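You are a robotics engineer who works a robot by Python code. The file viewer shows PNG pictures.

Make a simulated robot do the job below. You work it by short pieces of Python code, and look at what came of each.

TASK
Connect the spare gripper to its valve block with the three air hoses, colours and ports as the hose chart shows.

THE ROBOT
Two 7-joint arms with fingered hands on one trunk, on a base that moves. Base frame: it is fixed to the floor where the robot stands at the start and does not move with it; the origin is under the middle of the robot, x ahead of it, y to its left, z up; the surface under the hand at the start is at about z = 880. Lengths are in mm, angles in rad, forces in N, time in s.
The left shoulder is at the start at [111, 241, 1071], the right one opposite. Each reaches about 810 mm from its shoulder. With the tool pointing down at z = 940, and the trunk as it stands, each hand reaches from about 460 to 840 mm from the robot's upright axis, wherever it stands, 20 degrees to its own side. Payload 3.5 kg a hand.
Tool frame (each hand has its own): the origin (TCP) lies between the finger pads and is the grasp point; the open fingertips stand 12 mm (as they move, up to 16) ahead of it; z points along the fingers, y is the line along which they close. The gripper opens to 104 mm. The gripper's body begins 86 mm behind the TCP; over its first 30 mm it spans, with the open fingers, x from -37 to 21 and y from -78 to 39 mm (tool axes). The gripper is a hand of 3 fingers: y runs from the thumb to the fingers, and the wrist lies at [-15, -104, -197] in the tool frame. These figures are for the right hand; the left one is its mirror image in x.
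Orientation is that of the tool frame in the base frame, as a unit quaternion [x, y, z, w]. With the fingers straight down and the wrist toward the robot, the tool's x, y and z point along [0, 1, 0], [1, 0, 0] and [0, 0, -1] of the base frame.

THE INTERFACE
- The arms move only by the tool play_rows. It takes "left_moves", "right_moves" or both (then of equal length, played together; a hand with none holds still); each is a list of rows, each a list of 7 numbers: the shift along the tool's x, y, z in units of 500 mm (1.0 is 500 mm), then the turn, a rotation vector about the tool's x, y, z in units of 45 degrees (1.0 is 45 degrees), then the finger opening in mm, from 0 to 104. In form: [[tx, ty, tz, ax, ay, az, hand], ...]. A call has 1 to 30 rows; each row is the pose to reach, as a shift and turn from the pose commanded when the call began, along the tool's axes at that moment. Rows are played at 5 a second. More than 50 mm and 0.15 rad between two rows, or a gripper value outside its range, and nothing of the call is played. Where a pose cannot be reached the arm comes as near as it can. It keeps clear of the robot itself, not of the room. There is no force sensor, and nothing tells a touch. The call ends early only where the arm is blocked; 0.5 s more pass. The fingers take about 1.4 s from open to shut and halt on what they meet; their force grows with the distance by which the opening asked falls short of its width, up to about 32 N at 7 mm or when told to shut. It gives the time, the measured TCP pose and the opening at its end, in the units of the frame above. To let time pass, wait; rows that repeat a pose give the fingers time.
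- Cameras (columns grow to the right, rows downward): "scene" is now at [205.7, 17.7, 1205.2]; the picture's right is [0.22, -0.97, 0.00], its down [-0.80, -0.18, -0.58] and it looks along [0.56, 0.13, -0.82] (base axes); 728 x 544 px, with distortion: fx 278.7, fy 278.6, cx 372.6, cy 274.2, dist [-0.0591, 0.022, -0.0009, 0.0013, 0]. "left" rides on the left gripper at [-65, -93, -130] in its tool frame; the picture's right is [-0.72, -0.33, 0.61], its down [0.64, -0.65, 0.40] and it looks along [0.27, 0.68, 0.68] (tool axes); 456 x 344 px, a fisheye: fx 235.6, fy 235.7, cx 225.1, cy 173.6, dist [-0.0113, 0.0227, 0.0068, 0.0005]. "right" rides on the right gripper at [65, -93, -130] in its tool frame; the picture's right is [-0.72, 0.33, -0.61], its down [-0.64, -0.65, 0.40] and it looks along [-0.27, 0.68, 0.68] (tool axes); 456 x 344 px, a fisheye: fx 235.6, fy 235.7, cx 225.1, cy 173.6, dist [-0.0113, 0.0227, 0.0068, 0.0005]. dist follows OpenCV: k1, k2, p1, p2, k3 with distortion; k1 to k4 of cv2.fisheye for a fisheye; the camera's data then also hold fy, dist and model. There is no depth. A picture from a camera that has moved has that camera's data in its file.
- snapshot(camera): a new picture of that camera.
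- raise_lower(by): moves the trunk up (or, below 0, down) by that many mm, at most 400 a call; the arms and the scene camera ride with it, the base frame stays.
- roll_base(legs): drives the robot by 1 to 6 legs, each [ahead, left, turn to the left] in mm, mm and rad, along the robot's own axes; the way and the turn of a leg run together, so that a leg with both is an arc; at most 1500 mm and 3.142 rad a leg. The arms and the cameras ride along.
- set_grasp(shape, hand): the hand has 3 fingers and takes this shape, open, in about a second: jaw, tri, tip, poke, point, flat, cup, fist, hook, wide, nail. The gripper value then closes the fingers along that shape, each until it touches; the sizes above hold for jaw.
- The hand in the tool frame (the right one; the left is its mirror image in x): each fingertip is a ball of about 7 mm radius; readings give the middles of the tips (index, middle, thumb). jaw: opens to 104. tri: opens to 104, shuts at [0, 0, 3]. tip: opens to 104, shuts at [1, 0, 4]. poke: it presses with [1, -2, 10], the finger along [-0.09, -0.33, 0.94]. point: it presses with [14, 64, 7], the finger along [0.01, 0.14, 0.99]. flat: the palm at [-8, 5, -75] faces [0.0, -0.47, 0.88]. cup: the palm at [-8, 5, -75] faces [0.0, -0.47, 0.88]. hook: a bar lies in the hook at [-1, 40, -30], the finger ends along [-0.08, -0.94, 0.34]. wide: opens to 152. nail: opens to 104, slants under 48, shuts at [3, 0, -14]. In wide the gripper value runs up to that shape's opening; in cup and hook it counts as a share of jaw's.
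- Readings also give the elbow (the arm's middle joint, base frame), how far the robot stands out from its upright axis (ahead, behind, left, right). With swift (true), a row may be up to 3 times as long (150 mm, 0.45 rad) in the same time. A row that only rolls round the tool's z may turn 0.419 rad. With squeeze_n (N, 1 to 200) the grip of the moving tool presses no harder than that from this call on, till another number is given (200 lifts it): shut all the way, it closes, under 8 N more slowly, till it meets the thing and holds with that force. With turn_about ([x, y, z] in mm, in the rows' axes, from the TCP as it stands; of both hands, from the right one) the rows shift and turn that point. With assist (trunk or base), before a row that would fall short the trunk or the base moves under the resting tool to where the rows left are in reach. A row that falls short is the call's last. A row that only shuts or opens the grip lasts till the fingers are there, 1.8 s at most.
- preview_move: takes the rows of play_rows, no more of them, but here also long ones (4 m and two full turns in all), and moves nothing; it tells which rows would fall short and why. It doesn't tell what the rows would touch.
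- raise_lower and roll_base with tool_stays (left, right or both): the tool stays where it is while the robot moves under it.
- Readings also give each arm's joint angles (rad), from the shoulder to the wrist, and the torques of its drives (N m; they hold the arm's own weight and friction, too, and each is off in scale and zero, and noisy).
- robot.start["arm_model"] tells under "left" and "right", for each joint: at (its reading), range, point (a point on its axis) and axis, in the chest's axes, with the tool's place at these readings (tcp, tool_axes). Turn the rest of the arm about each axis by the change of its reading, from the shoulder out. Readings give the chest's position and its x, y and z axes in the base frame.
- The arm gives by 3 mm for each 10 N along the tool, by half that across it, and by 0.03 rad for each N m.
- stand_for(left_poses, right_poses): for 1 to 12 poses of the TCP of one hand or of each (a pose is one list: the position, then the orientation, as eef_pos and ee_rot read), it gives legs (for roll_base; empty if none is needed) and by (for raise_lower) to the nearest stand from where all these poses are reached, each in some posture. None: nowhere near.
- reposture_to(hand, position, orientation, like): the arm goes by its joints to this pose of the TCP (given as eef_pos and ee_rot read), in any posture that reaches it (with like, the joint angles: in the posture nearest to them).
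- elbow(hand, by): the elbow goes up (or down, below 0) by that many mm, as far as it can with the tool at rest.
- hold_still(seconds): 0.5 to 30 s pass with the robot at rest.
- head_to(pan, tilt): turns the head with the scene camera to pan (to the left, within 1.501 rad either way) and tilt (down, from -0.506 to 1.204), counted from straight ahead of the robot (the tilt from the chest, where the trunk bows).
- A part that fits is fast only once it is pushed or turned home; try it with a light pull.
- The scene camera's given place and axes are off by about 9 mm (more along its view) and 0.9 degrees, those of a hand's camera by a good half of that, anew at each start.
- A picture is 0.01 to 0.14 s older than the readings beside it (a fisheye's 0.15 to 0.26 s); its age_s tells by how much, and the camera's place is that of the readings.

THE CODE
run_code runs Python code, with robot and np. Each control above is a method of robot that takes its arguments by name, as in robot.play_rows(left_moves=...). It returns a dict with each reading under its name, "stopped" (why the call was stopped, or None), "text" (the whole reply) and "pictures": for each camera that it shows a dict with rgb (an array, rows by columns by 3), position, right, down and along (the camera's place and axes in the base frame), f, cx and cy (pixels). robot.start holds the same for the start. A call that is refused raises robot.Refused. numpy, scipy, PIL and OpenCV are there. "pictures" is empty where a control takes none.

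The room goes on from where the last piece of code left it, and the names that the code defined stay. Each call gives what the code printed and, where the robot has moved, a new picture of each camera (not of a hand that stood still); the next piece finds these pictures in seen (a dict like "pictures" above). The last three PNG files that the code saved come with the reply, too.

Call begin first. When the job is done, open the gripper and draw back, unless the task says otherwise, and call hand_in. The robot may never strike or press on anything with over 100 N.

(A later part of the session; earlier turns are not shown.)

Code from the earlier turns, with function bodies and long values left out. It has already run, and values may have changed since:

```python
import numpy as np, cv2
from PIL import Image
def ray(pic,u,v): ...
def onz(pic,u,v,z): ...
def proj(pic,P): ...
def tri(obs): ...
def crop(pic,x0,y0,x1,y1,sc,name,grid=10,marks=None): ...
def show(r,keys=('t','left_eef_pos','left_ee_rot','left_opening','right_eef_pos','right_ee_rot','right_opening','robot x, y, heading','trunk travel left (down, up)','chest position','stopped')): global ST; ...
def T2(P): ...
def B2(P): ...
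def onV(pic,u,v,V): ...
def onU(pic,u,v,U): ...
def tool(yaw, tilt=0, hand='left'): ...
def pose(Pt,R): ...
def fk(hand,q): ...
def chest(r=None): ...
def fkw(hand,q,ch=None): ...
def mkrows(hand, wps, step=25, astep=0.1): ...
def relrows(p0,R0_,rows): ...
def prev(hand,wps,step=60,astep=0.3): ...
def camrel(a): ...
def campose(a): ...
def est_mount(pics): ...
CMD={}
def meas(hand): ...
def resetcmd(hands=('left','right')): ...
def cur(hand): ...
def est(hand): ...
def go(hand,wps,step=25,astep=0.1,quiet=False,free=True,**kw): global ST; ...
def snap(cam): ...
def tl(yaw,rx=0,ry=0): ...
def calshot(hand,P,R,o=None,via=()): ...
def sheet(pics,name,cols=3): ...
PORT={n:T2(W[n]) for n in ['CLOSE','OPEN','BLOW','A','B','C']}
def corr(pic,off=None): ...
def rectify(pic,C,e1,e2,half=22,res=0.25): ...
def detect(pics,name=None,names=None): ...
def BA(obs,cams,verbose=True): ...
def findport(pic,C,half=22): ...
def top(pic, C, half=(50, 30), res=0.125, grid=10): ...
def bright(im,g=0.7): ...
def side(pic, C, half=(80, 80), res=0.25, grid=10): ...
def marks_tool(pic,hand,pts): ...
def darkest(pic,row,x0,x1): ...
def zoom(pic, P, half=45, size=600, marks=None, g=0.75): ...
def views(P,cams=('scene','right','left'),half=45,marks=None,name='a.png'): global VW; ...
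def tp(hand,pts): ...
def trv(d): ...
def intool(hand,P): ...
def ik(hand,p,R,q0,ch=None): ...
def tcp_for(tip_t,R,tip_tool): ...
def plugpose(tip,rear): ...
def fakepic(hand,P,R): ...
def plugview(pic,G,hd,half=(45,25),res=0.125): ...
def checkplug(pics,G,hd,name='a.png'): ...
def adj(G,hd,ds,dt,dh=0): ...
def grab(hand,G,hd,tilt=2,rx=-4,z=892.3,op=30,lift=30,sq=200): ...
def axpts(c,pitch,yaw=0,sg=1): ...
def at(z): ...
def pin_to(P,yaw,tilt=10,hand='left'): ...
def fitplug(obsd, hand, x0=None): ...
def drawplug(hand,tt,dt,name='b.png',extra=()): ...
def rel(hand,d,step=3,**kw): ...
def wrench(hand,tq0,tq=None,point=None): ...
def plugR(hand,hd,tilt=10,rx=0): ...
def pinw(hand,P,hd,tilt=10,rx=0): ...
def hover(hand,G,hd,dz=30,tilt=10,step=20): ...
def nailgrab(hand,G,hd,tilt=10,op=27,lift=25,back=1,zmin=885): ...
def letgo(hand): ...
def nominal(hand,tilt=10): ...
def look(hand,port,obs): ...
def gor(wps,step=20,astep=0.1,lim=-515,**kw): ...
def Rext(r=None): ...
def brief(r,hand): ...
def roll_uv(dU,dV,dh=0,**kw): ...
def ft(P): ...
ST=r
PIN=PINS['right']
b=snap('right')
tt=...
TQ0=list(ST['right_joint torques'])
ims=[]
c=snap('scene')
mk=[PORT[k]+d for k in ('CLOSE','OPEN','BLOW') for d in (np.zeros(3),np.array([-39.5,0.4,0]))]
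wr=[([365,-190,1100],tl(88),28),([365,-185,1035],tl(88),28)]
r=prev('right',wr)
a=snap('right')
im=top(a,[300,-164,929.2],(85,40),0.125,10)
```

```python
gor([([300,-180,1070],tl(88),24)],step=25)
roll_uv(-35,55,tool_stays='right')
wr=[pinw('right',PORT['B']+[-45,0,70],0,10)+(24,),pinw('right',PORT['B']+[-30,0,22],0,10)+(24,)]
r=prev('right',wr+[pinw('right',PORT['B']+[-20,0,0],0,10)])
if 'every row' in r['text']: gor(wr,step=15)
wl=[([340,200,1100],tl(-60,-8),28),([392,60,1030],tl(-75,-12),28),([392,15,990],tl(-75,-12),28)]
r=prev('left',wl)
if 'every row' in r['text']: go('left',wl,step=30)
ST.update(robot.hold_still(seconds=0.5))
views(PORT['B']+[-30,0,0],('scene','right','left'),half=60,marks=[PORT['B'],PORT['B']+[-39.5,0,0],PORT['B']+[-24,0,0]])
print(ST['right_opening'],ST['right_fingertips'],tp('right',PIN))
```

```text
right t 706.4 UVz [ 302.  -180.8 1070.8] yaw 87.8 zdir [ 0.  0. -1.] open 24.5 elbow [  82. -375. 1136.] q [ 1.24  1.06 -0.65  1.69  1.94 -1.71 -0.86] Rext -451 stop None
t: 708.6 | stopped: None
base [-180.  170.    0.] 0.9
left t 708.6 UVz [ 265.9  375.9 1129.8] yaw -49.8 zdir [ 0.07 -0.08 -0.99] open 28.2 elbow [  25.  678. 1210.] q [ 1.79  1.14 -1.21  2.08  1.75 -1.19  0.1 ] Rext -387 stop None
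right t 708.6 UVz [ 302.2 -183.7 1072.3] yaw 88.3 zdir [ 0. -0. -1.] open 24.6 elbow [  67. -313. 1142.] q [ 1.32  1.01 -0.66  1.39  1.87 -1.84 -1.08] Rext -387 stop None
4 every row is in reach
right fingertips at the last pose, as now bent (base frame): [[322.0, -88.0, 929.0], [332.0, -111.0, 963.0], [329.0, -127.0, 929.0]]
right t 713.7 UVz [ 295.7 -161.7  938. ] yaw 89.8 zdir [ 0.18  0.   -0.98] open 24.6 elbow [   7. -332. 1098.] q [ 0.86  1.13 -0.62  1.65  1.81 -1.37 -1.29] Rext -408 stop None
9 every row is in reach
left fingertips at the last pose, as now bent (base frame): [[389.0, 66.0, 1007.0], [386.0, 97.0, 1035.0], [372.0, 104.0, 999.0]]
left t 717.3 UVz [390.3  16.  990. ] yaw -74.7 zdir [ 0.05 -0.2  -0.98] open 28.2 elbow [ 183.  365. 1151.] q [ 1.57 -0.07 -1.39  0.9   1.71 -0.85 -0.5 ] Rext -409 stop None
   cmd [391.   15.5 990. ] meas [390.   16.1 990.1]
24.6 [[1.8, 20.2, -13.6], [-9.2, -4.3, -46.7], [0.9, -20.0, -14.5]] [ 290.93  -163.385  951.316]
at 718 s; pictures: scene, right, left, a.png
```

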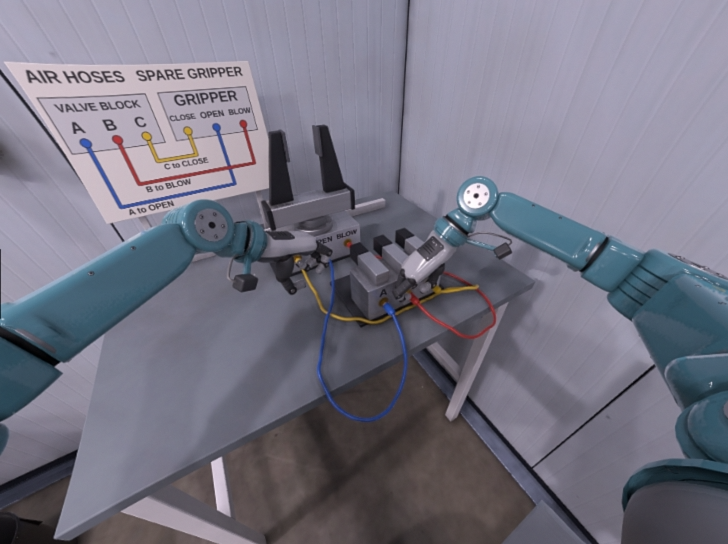

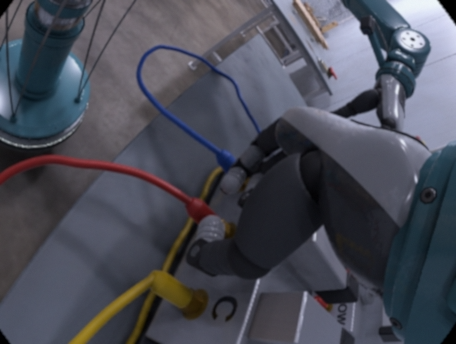

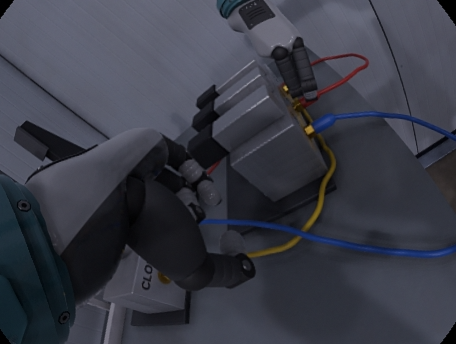

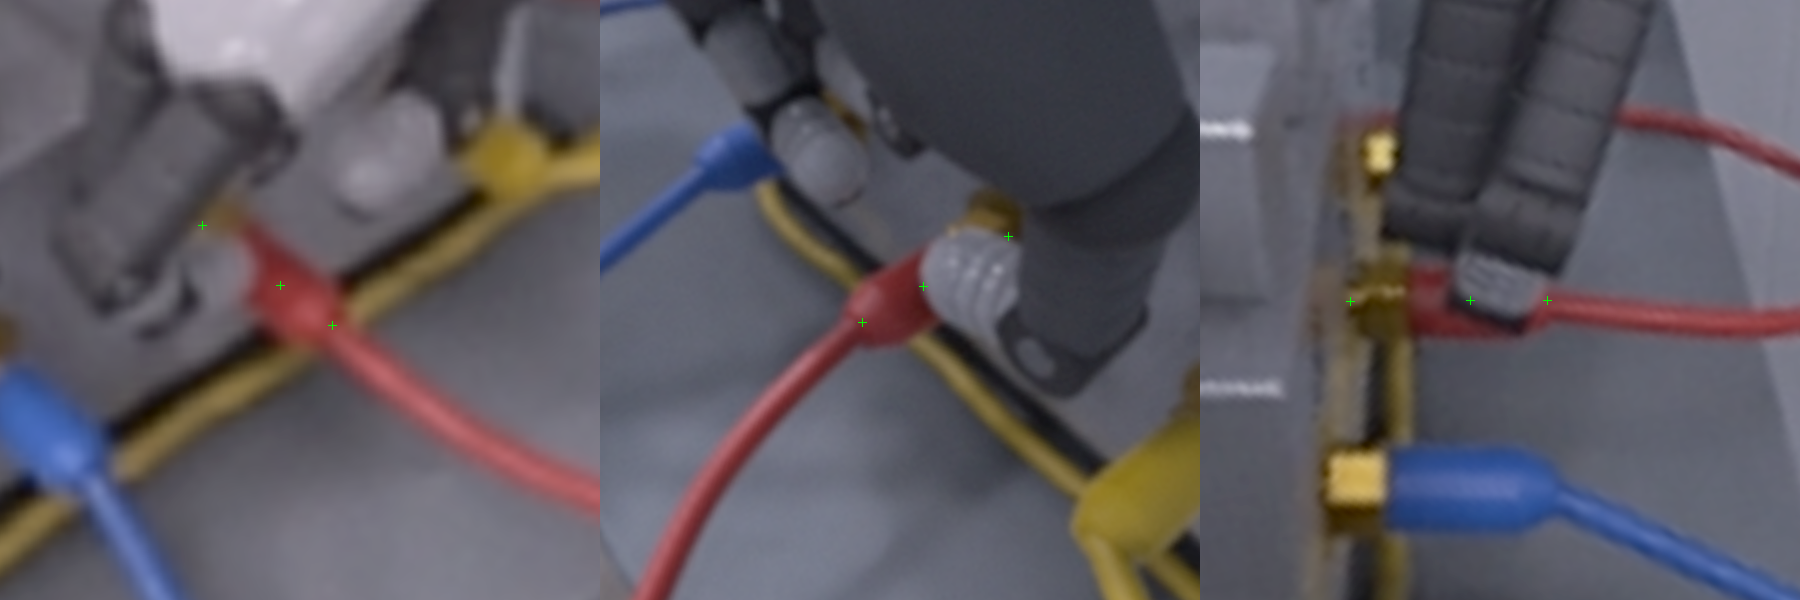

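```python
go('right',[pinw('right',PORT['B']+[-25,0,10],0,10)+(24,),pinw('right',PORT['B']+[-24,0,0],0,10)+(24,)],step=4)
TQ0=list(ST['right_joint torques'])
ST.update(robot.hold_still(seconds=0.5));ims=[look('right','B','right')]
go('right',[(None,None,0),(None,None,0)],free=False,squeeze_n=6,quiet=True);print(ST['right_opening'],ST['right_fingertips'])
go('right',[(None,None,0)]*2,squeeze_n=15,quiet=True,free=False);go('right',[(None,None,0)]*2,squeeze_n=200,quiet=True,free=False);print(ST['right_opening'],ST['right_fingertips'])
wrench('right',TQ0,point=PIN)
ST.update(robot.hold_still(seconds=0.5));ims+=[look('right','B','right'),look('right','B','left')]
Image.fromarray(np.hstack(ims)).save('a.png');print('pinch',tp('right',PIN).round(1))
```

```text
right t 720.1 UVz [ 303.1 -163.2  914.5] yaw 89.8 zdir [ 0.18  0.   -0.98] open 24.6 elbow [  11. -328. 1088.] q [ 0.86  1.1  -0.65  1.6   1.8  -1.34 -1.34] Rext -404 stop None
   cmd [ 302.7 -163.   915.2] meas [ 302.7 -162.8  914.4]
9.6 [[2.7, 11.7, -13.1], [-9.6, -3.9, -54.1], [2.2, -13.8, -14.9]]
8.3 [[3.5, 9.7, -13.6], [-9.3, -2.2, -58.2], [1.7, -13.0, -16.1]]
force by hand (UVz) [-0.7 -0.4  0.8] res [-1.2  1.3  0.2  1.1 -0.1  0.6  0.5] | full [ 3.95 -0.42  0.97 -0.03  0.88  0.53]
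pinch [ 297.5 -163.9  928.5]
at 724 s; pictures: scene, right, a.png
```

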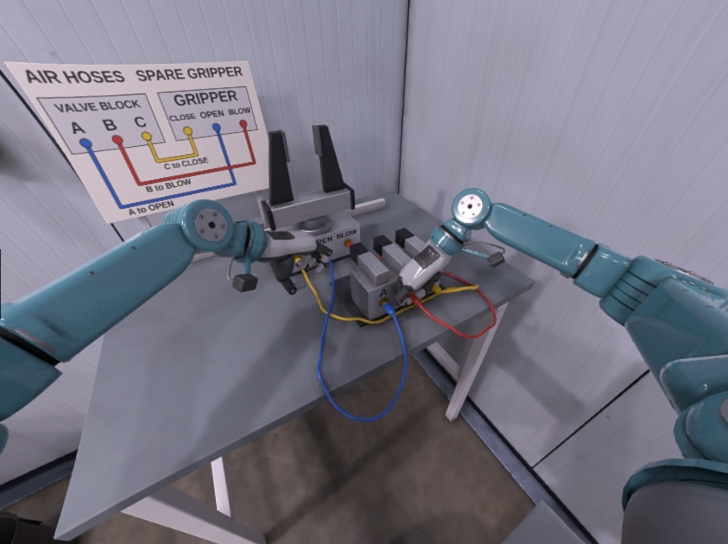

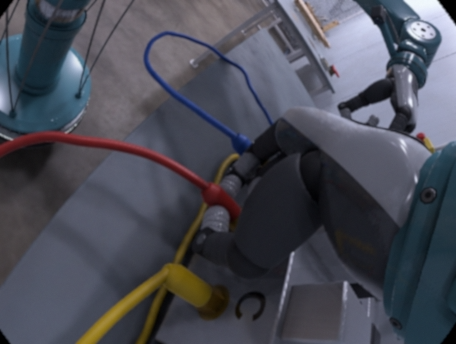

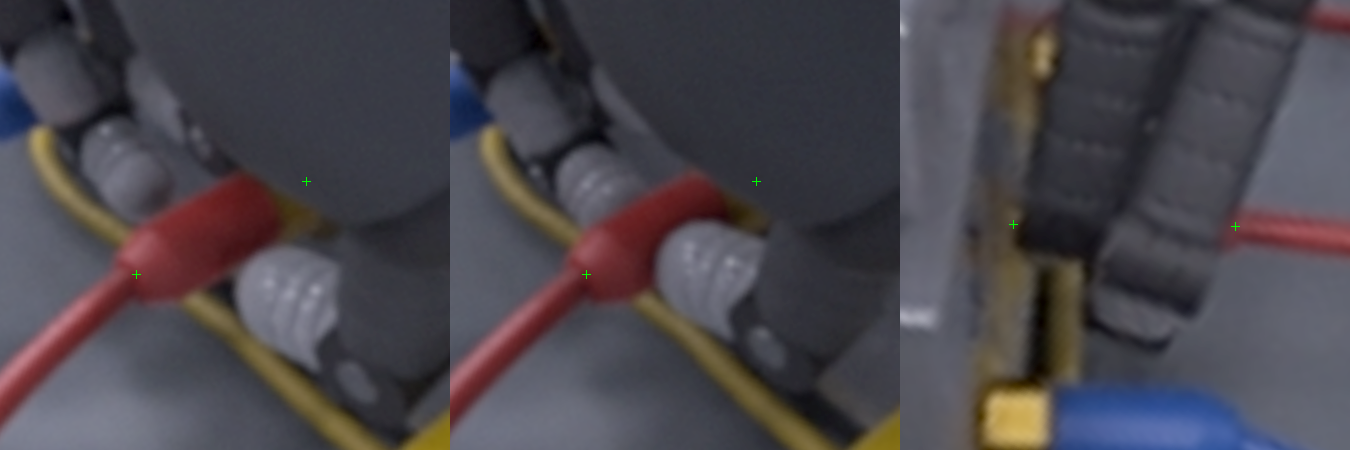

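```python
ims=[]
for i in range(6):
    rel('right',[2,-0.25,0.25],step=1.5);F=wrench('right',TQ0,point=PIN);ST.update(robot.hold_still(seconds=0.5));print('pinch',tp('right',PIN).round(1), 'meas',T2(meas('right')[0]+meas('right')[1].apply(PIN)).round(1))
    if i in(0,2): ims.append(look('right','B','right'))
    if F[0]>18: break
ims+=[look('right','B','right'),look('right','B','left')]
Image.fromarray(np.hstack(ims)).save('a.png');NP=i+1
```

```text
cmd [ 304.7 -163.2  915.5] meas-cmd [-1.5  0.1 -1.3] open 7.8 [[3.5, 9.7, -13.6], [-9.3, -2.2, -58.2], [1.7, -13.0, -16.1]] tq [10.44, 6.68, 5.52, 1.09, 0.19, 0.54, -0.11]
force by hand (UVz) [ 2.  -1.3 -0.2] res [-2.8  2.1  0.7  1.2  0.1  1.2  1.1] | full [ 9.83 -0.99  0.38 -0.17  1.5   0.9 ]
pinch [ 298.7 -164.2  928.7] meas [ 297.9 -164.1  928.1]
cmd [ 306.7 -163.5  915.7] meas-cmd [-3.6  0.1 -0.9] open 7.7 [[3.5, 9.7, -13.6], [-9.3, -2.2, -58.2], [2.8, -13.3, -16.0]] tq [10.85, 6.46, 6.18, 1.0, -0.02, 1.18, -0.17]
force by hand (UVz) [ 5.1 -1.1 -0.4] res [-2.   1.9  0.3  0.6  0.4  0.9  0.4] | full [11.   -0.5   0.22 -0.22  1.14  0.65]
pinch [ 299.8 -164.3  929.1] meas [ 298.1 -164.   928.7]
cmd [ 308.7 -163.7  916. ] meas-cmd [-4.4  0.  -1. ] open 7.5 [[3.5, 9.7, -13.6], [-9.3, -2.2, -58.2], [2.8, -13.3, -16.0]] tq [12.79, 6.86, 7.23, -0.16, -0.53, 2.05, -0.34]
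force by hand (UVz) [ 9.8 -2.7  0.3] res [-3.1  2.2  1.   2.1 -0.1  1.1  0.8] | full [19.07 -2.82  0.73 -0.06  1.77  1.04]
pinch [ 299.2 -164.7  928.8] meas [ 299.2 -164.7  928.8]
cmd [ 310.7 -164.   916.2] meas-cmd [-5.3  0.9 -1.6] open 7.9 [[3.5, 9.7, -13.6], [-9.3, -2.2, -58.2], [2.8, -13.3, -16.0]] tq [12.89, 7.13, 7.9, 0.18, -0.61, 2.58, -0.38]
force by hand (UVz) [12.1 -2.4  0.7] res [-1.5  0.9  0.5  0.4  0.2  0.5  0.3] | full [15.59 -2.12  1.02 -0.12  0.68  0.39]
pinch [ 300.6 -164.1  928.8] meas [ 300.6 -164.1  928.8]
cmd [ 312.7 -164.2  916.5] meas-cmd [-6.8  0.6 -1.1] open 7.8 [[3.5, 9.7, -13.6], [-9.3, -2.2, -58.2], [2.8, -13.3, -16.0]] tq [14.72, 6.4, 8.45, -0.61, -0.98, 3.21, -0.46]
force by hand (UVz) [15.6 -3.   0.7] res [-3.8  2.8  1.1  1.8  0.6  1.1 -0.5] | full [26.23 -2.37  1.52 -0.29  2.04  1.11]
pinch [ 300.9 -164.6  929.2] meas [ 300.9 -164.6  929.2]
cmd [ 314.7 -164.5  916.7] meas-cmd [-7.5  1.  -1.2] open 7.8 [[4.2, 9.8, -13.7], [-9.3, -2.2, -58.2], [3.8, -13.4, -15.8]] tq [14.83, 6.68, 8.98, -0.23, -1.05, 3.8, -0.55]
force by hand (UVz) [18.2 -2.4  0.7] res [-2.3  1.1  0.9 -0.   0.5  0.6  0.1] | full [22.41 -1.62  1.41 -0.29  0.81  0.44]
pinch [ 302.4 -164.5  929.4] meas [ 302.4 -164.5  929.4]
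at 731 s; pictures: scene, right, a.png
```

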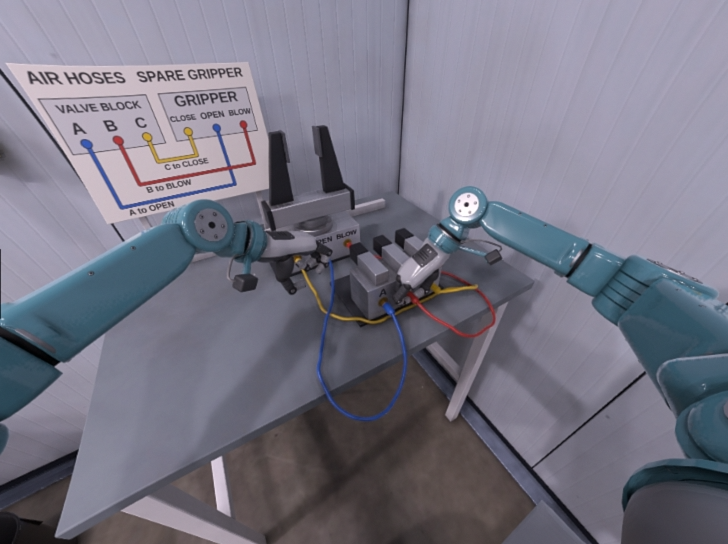

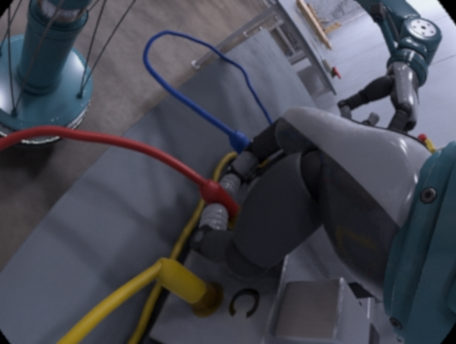

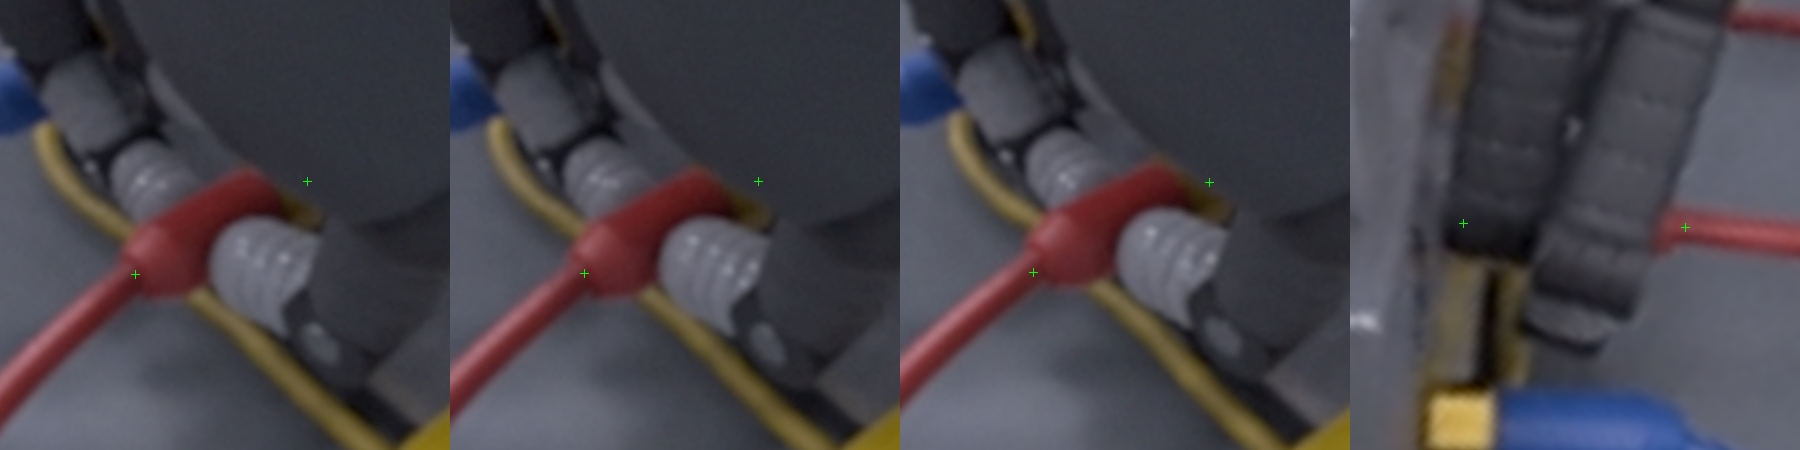

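```python
rel('right',[-9,1.2,-1.2],step=2);wrench('right',TQ0,point=PIN)
go('right',[(None,None,14),(None,None,24),(None,None,24)],free=False,quiet=True)
print(ST['right_opening'],ST['right_fingertips'])
rel('right',[-6,0,8],step=5);rel('right',[-15,0,50],step=12)
resetcmd(['right'])
ST.update(robot.hold_still(seconds=0.3))
wr=[([290,-175,1060],tl(88),24),([362,-185,1040],tl(88),24)]
r=prev('right',wr)
if 'every row' in r['text']: gor(wr,step=20)
def valveview(a,C=(300,-164,929.2),ks='ABC'):
    im=top(a,C,(85,30),0.125,10)
    for k in ks:
        for u in (0,-10,-39.5):
            cv2.drawMarker(im,(int((C[1]+85-PORT[k][1])/0.125),int((C[0]+30-PORT[k][0]-u)/0.125)),(0,255,0),cv2.MARKER_CROSS,9,1)
    return im
ST.update(robot.hold_still(seconds=0.6));a=snap('right');b=snap('left')
Image.fromarray(np.vstack([valveview(a),valveview(b)])).save('a.png')
```

```text
cmd [ 305.7 -163.3  915.5] meas-cmd [-0.3 -0.3 -0.2] open 7.3 [[4.2, 9.8, -13.7], [-9.3, -2.2, -58.2], [3.4, -12.2, -16.0]] tq [8.57, 6.83, 4.58, 1.57, 0.3, 0.33, -0.04]
force by hand (UVz) [ 0.7 -0.2 -2.2] res [-1.   0.2  0.5  0.2 -0.   0.2  0.4] | full [ 2.34 -0.08 -2.08 -0.04  0.32  0.19]
25.0 [[1.6, 18.7, -14.0], [-8.9, -4.1, -48.1], [1.9, -20.4, -16.0]]
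cmd [ 299.7 -163.3  923.5] meas-cmd [-0.7  0.   0.2] open 24.9 [[1.6, 18.7, -14.0], [-8.9, -4.1, -48.1], [1.9, -20.4, -16.0]] tq [8.86, 6.83, 5.23, 1.51, 0.6, 0.15, -0.03]
cmd [ 284.7 -163.3  973.5] meas-cmd [-1.8 -1.3 -1.4] open 24.9 [[1.6, 18.7, -14.0], [-8.9, -4.1, -48.1], [1.9, -20.4, -16.0]] tq [9.17, 6.44, 5.21, 1.03, 0.58, 0.22, 0.0]
Traceback (most recent call last):
  File "code149", line 6, in <module>
    ST.update(robot.hold_still(seconds=0.3))
              ~~~~~~~~~~~~~~~~^^^^^^^^^^^^^
Refused: 0.3 is not a number from 0.5 to 30
at 737 s; pictures: scene, right
```

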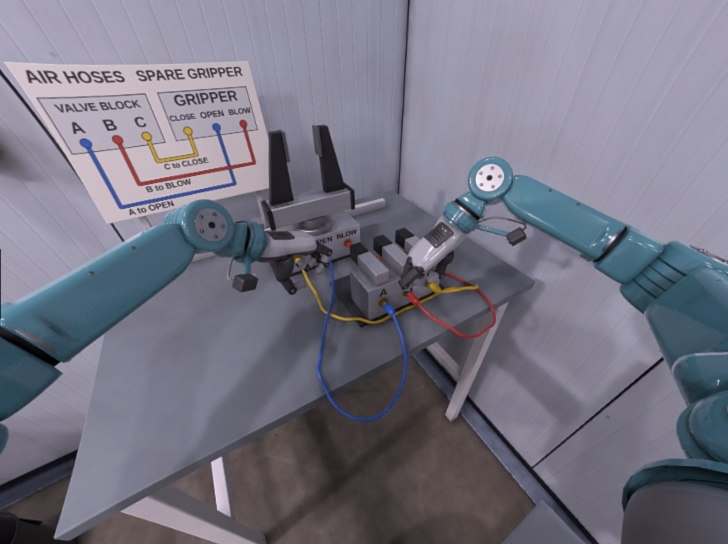

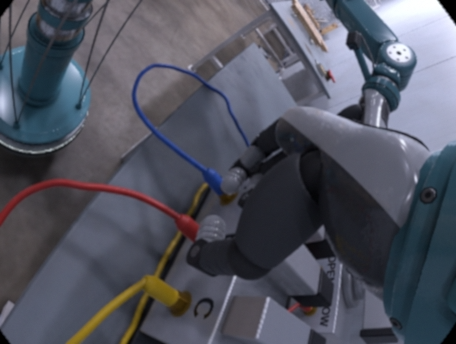

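```python
wr=[([290,-175,1060],tl(88),24),([362,-185,1040],tl(88),24)]
r=prev('right',wr)
if 'every row' in r['text']: gor(wr,step=20)
def valveview(a,C=(300,-164,929.2),ks='ABC'):
    im=top(a,C,(85,30),0.125,10)
    for k in ks:
        for u in (0,-10,-39.5):
            cv2.drawMarker(im,(int((C[1]+85-PORT[k][1])/0.125),int((C[0]+30-PORT[k][0]-u)/0.125)),(0,255,0),cv2.MARKER_CROSS,9,1)
    return im
ST.update(robot.hold_still(seconds=0.6));a=snap('right');b=snap('left')
Image.fromarray(np.vstack([valveview(a),valveview(b)])).save('a.png')
```

```text
4 every row is in reach
right fingertips at the last pose, as now bent (base frame): [[386.0, -100.0, 1055.0], [400.0, -121.0, 1089.0], [391.0, -139.0, 1056.0]]
right t 740.5 UVz [ 360.7 -182.9 1040.4] yaw 88.1 zdir [-0.   -0.01 -1.  ] open 24.9 elbow [ 110. -271. 1142.] q [ 1.4   0.81 -0.7   1.04  1.7  -1.86 -1.26] Rext -348 stop None
at 741 s; pictures: scene, right, a.png
```

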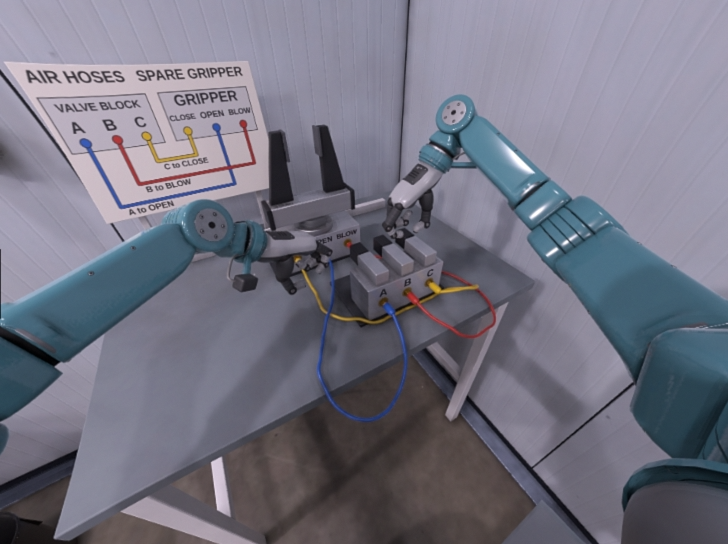

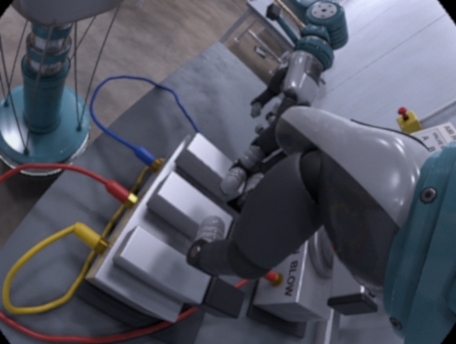

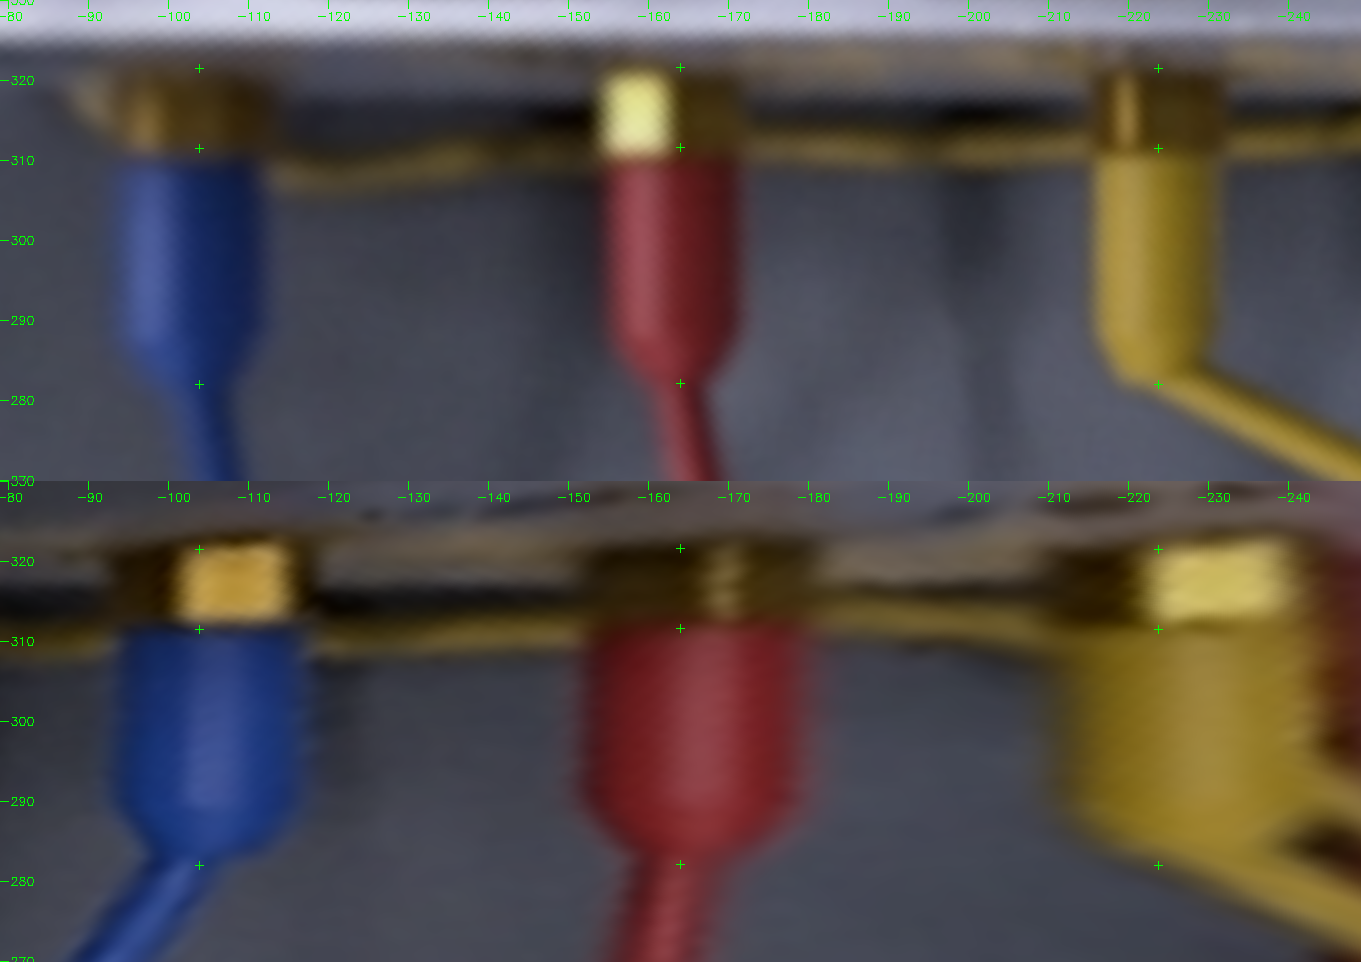

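```python
go('left',[([392,60,1060],tl(-75,-12),28),([300,300,1130],tl(-50,-6),28)],step=30)
gor([([350,-200,1100],tl(80),28)],step=25)
roll_uv(120,-70)
wr=[([560,-290,1060],tl(75,-12),28),([596,-280,985],tl(75,-12),28)]
r=prev('right',wr)
if 'every row' not in r['text']:
    roll_uv(40,-40);r=prev('right',wr)
if 'every row' in r['text']: gor(wr,step=25)
wl=[([520,200,1080],tl(-65,-10),28),([596,135,1020],tl(-75,-12),28),([596,130,990],tl(-75,-12),28)]
r=prev('left',wl)
if 'every row' in r['text']: go('left',wl,step=30)
ST.update(robot.hold_still(seconds=0.6));a=snap('right');b=snap('left')
Image.fromarray(np.vstack([bright(valveview(p,(538,-70,929.5),('CLOSE','OPEN','BLOW')),0.75) for p in (a,b)])).save('a.png')
```

```text
left t 744.0 UVz [ 301.9  298.4 1127.8] yaw -50.3 zdir [ 0.07 -0.08 -0.99] open 28.2 elbow [  84.  628. 1241.] q [ 1.91  0.88 -1.41  1.96  1.65 -1.08  0.24] Rext -348 stop None
   cmd [ 300.5  299.3 1129.6] meas [ 301.6  297.8 1128.7]
right t 745.5 UVz [ 350.1 -200.1 1100.1] yaw 79.9 zdir [ 0.  0. -1.] open 28.4 elbow [  98. -287. 1167.] q [ 1.48  0.88 -0.68  1.1   1.73 -1.88 -1.09] Rext -367 stop None
t: 747.1 | stopped: None
base [-66. 100.   0.] 0.9
left t 747.1 UVz [ 416.3  225.7 1128.4] yaw -50.2 zdir [ 0.06 -0.08 -0.99] open 28.2 elbow [ 203.  554. 1242.] q [ 1.91  0.88 -1.41  1.96  1.65 -1.08  0.24] Rext -438 stop None
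right t 747.1 UVz [ 464.2 -271.5 1098.4] yaw 80.0 zdir [-0.  0. -1.] open 28.4 elbow [ 215. -357. 1166.] q [ 1.48  0.88 -0.68  1.1   1.72 -1.88 -1.09] Rext -438 stop None
4 right hand would fall short: row 2, 3, 4 (row 2: the arm is stretched; short by 31.0 mm and 0.07 rad; no clear posture reaches the last pose from here; it does with the base 71.0 mm ahead and -71.0 to the left; it does with the tool turned by [-0.052, -0.506, -0.105] rad about the base axes; with assist the robot looks for a place from which the rows are in reach)
right fingertips at the last pose, as now bent (base frame): [[635.0, -154.0, 1004.0], [643.0, -187.0, 1032.0], [632.0, -196.0, 996.0]]
t: 748.4 | stopped: None
base [-30.  59.   0.] 1.1
left t 748.4 UVz [ 455.5  186.7 1129.5] yaw -50.2 zdir [ 0.06 -0.08 -0.99] open 28.2 elbow [ 241.  519. 1243.] q [ 1.91  0.88 -1.41  1.96  1.65 -1.08  0.24] Rext -478 stop None
right t 748.4 UVz [ 504.5 -312.  1098. ] yaw 79.9 zdir [-0.  0. -1.] open 28.4 elbow [ 252. -399. 1166.] q [ 1.48  0.88 -0.68  1.1   1.72 -1.88 -1.09] Rext -478 stop None
4 every row is in reach
right fingertips at the last pose, as now bent (base frame): [[635.0, -154.0, 1003.0], [643.0, -186.0, 1031.0], [631.0, -196.0, 995.0]]
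right t 751.9 UVz [ 595.8 -279.5  984.5] yaw 75.2 zdir [ 0.05  0.2  -0.98] open 28.4 elbow [ 317. -311. 1168.] q [ 1.54  0.53 -0.75  0.26  1.68 -1.64 -1.59] Rext -483 stop None
5 every row is in reach
left fingertips at the last pose, as now bent (base frame): [[570.0, 214.0, 1008.0], [566.0, 246.0, 1035.0], [552.0, 253.0, 1000.0]]
left t 754.2 UVz [594.7 127.8 988.7] yaw -75.0 zdir [ 0.05 -0.2  -0.98] open 28.2 elbow [ 321.  395. 1148.] q [ 1.52  0.39 -1.3   0.99  1.96 -1.04 -0.92] Rext -483 stop None
   cmd [595.8 128.9 989.1] meas [595.6 127.9 988.3]
at 755 s; pictures: scene, right, left, a.png
```

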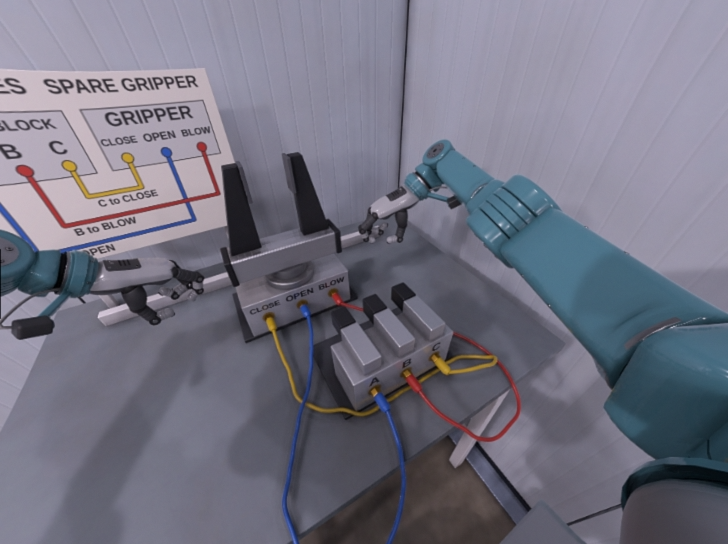

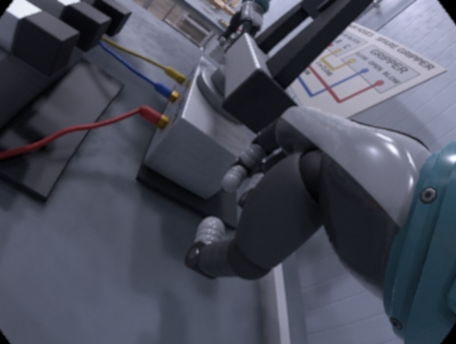

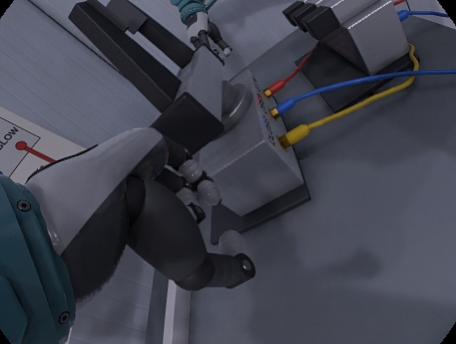

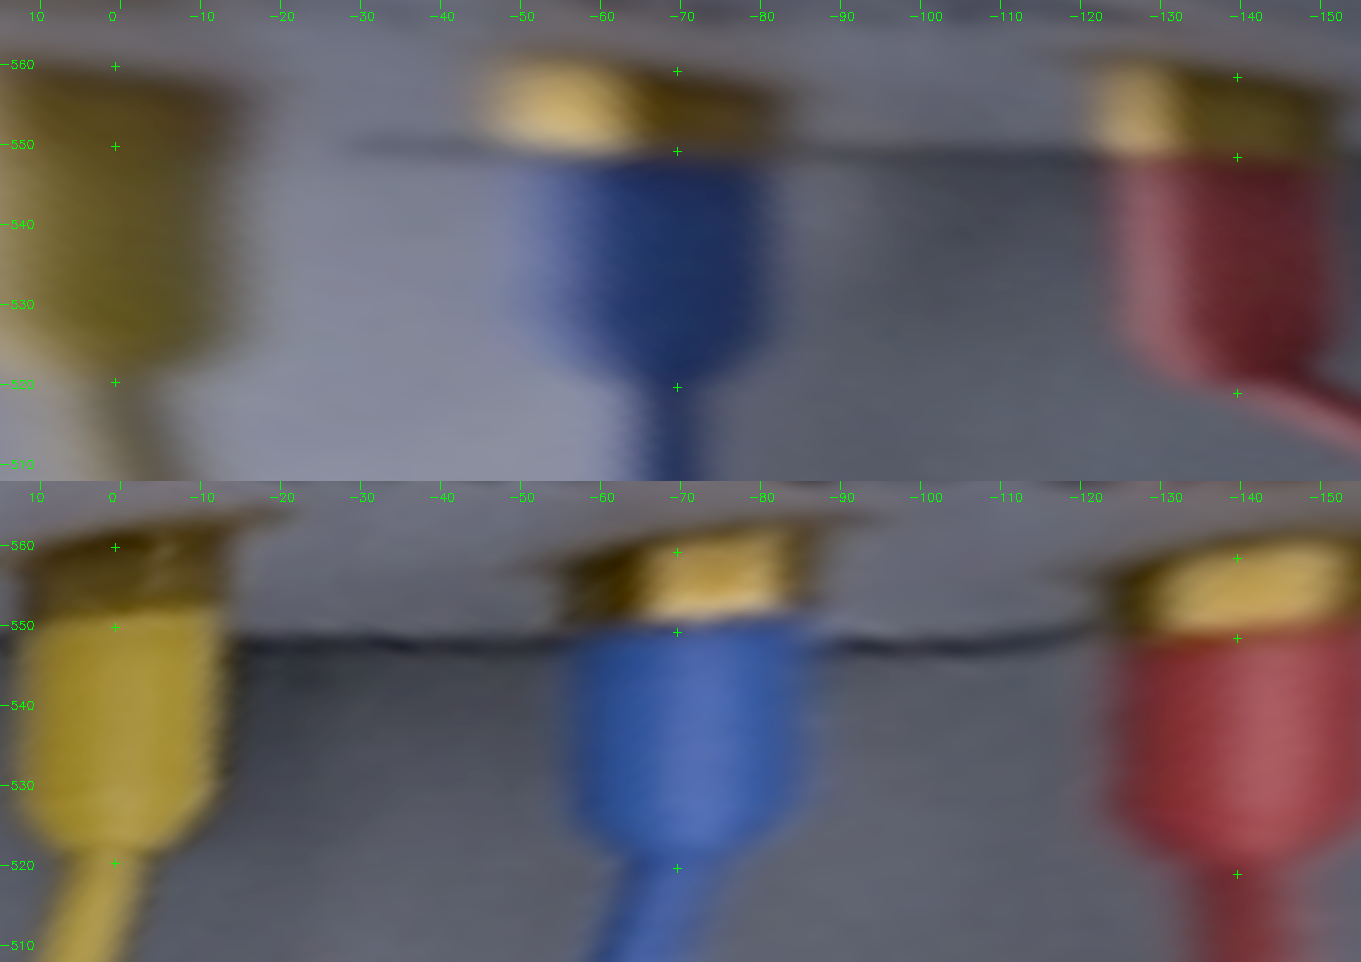

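```python
go('left',[([590,145,1030],tl(-75,-12),28),([500,220,1100],tl(-65,-10),28),([430,260,1150],tl(-45,-5),28)],step=30)
gor([([560,-290,1060],tl(72,-10),28),([500,-290,1140],tl(55,-4),28)],step=25)
roll_uv(-280,60)
go('left',[(None,None,60),(None,None,100),(None,None,100)],quiet=True);go('right',[(None,None,60),(None,None,100),(None,None,100)],quiet=True)
r=robot.head_to(pan=-0.3,tilt=0.55);ST.update({k:v for k,v in r.items() if k!='pictures'})
ST.update(robot.hold_still(seconds=3));brief(ST,'left');brief(ST,'right')
s=snap('scene')
Image.fromarray(np.hstack([zoom(s,[430,-110,930],270,800)[0],zoom(s,[810,160,1150],230,800)[0]])).save('a.png')
Image.fromarray(robot.start['pictures']['scene']['rgb']).save('b.png')
```

```text
left t 757.7 UVz [ 430.9  260.4 1151.8] yaw -45.0 zdir [ 0.06 -0.06 -1.  ] open 28.2 elbow [ 191.  557. 1238.] q [ 1.93  1.1  -1.33  2.03  1.73 -1.2   0.2 ] Rext -483 stop None
   cmd [ 430.5  260.  1150.4] meas [ 431.5  259.9 1151.1]
right t 762.1 UVz [ 499.4 -287.7 1139.2] yaw 54.9 zdir [ 0.04  0.05 -1.  ] open 28.4 elbow [ 222. -421. 1164.] q [ 1.41  1.01 -0.61  1.44  1.7  -1.64 -0.53] Rext -501 stop None
t: 764.4 | stopped: None
base [-311.  119.    0.] 0.8
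left t 764.4 UVz [ 147.1  320.4 1153.1] yaw -45.0 zdir [ 0.07 -0.06 -1.  ] open 28.2 elbow [ -94.  619. 1236.] q [ 1.93  1.1  -1.33  2.03  1.73 -1.19  0.2 ] Rext -440 stop None
right t 764.4 UVz [ 214.9 -229.4 1139.5] yaw 55.0 zdir [ 0.04  0.05 -1.  ] open 28.4 elbow [ -62. -367. 1166.] q [ 1.41  1.01 -0.61  1.44  1.7  -1.64 -0.53] Rext -440 stop None
left t 776.5 UVz [ 147.2  320.4 1152.7] yaw -45.0 zdir [ 0.07 -0.06 -1.  ] open 97.0 elbow [ -94.  619. 1236.] q [ 1.93  1.1  -1.33  2.03  1.73 -1.19  0.2 ] Rext -440 stop None
right t 776.5 UVz [ 215.1 -229.3 1139. ] yaw 55.0 zdir [ 0.04  0.05 -1.  ] open 96.1 elbow [ -62. -367. 1166.] q [ 1.41  1.01 -0.61  1.44  1.7  -1.64 -0.53] Rext -440 stop None
at 776 s; pictures: scene, right, left, a.png, b.png
```

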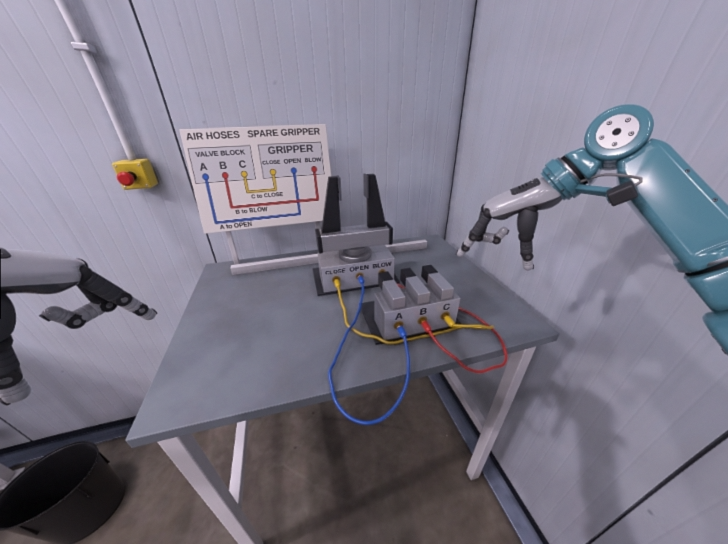

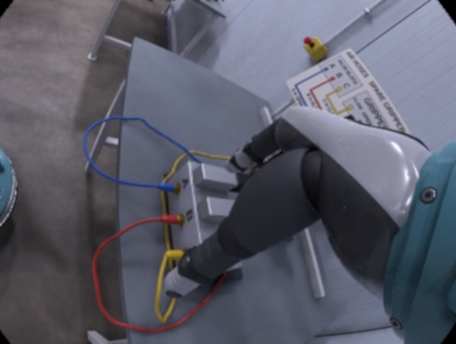

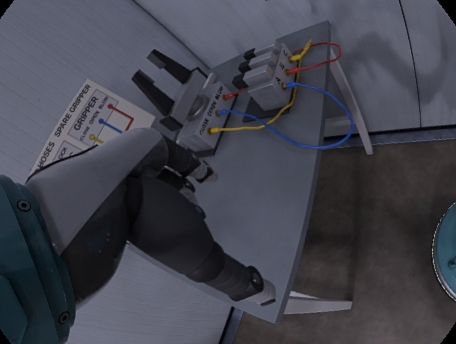

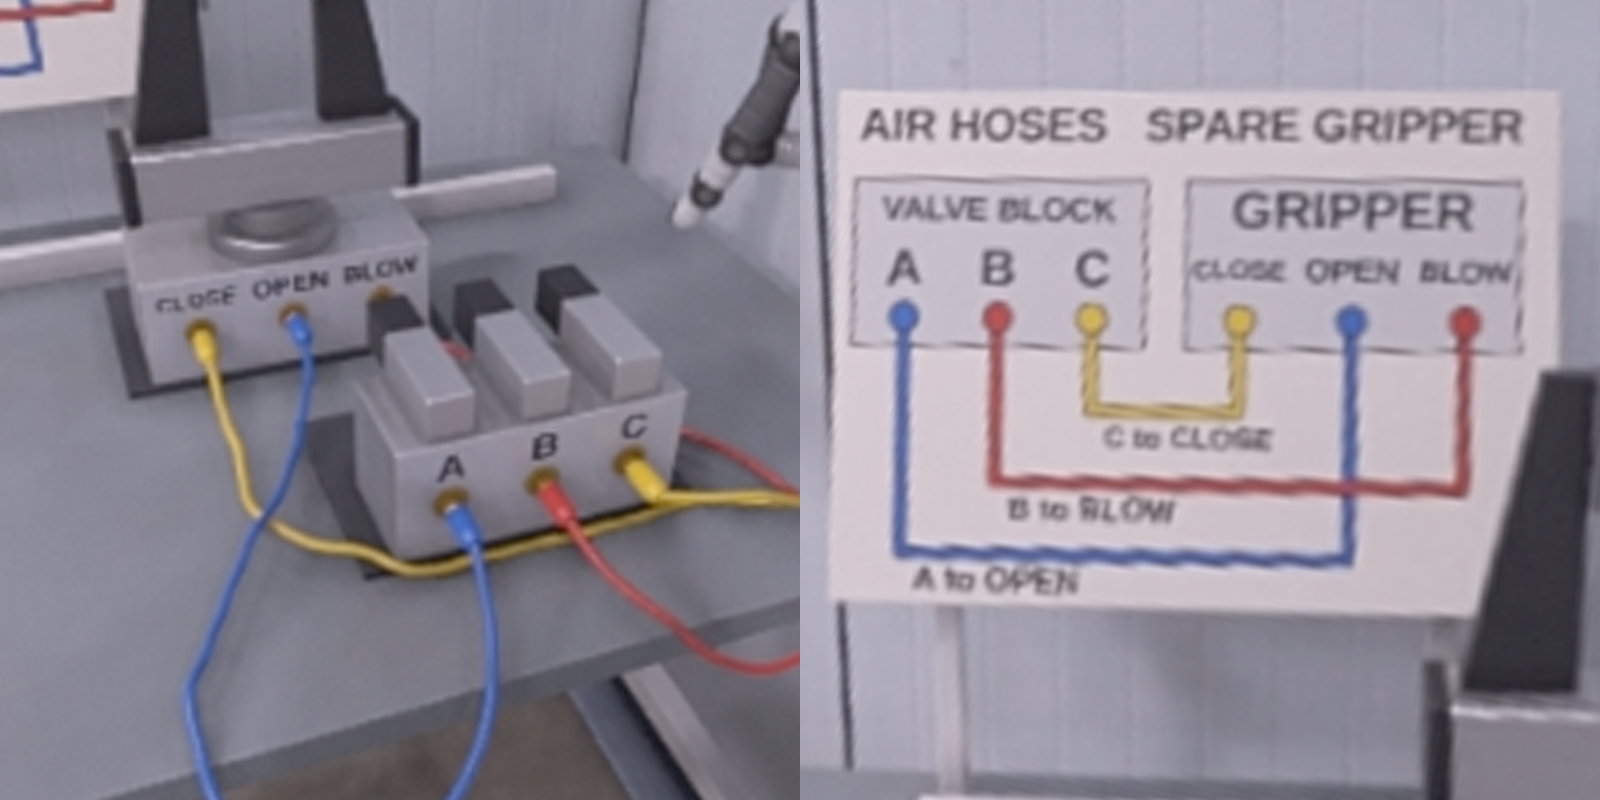

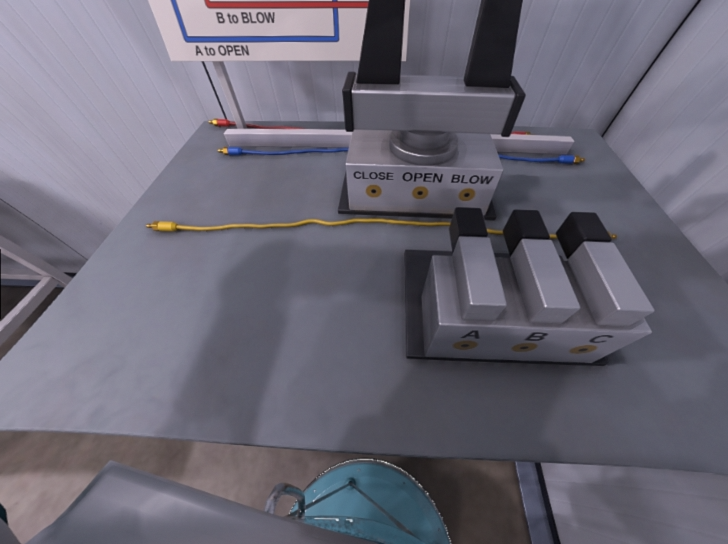

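Request:
hand_in()

```text
Handed in.
```

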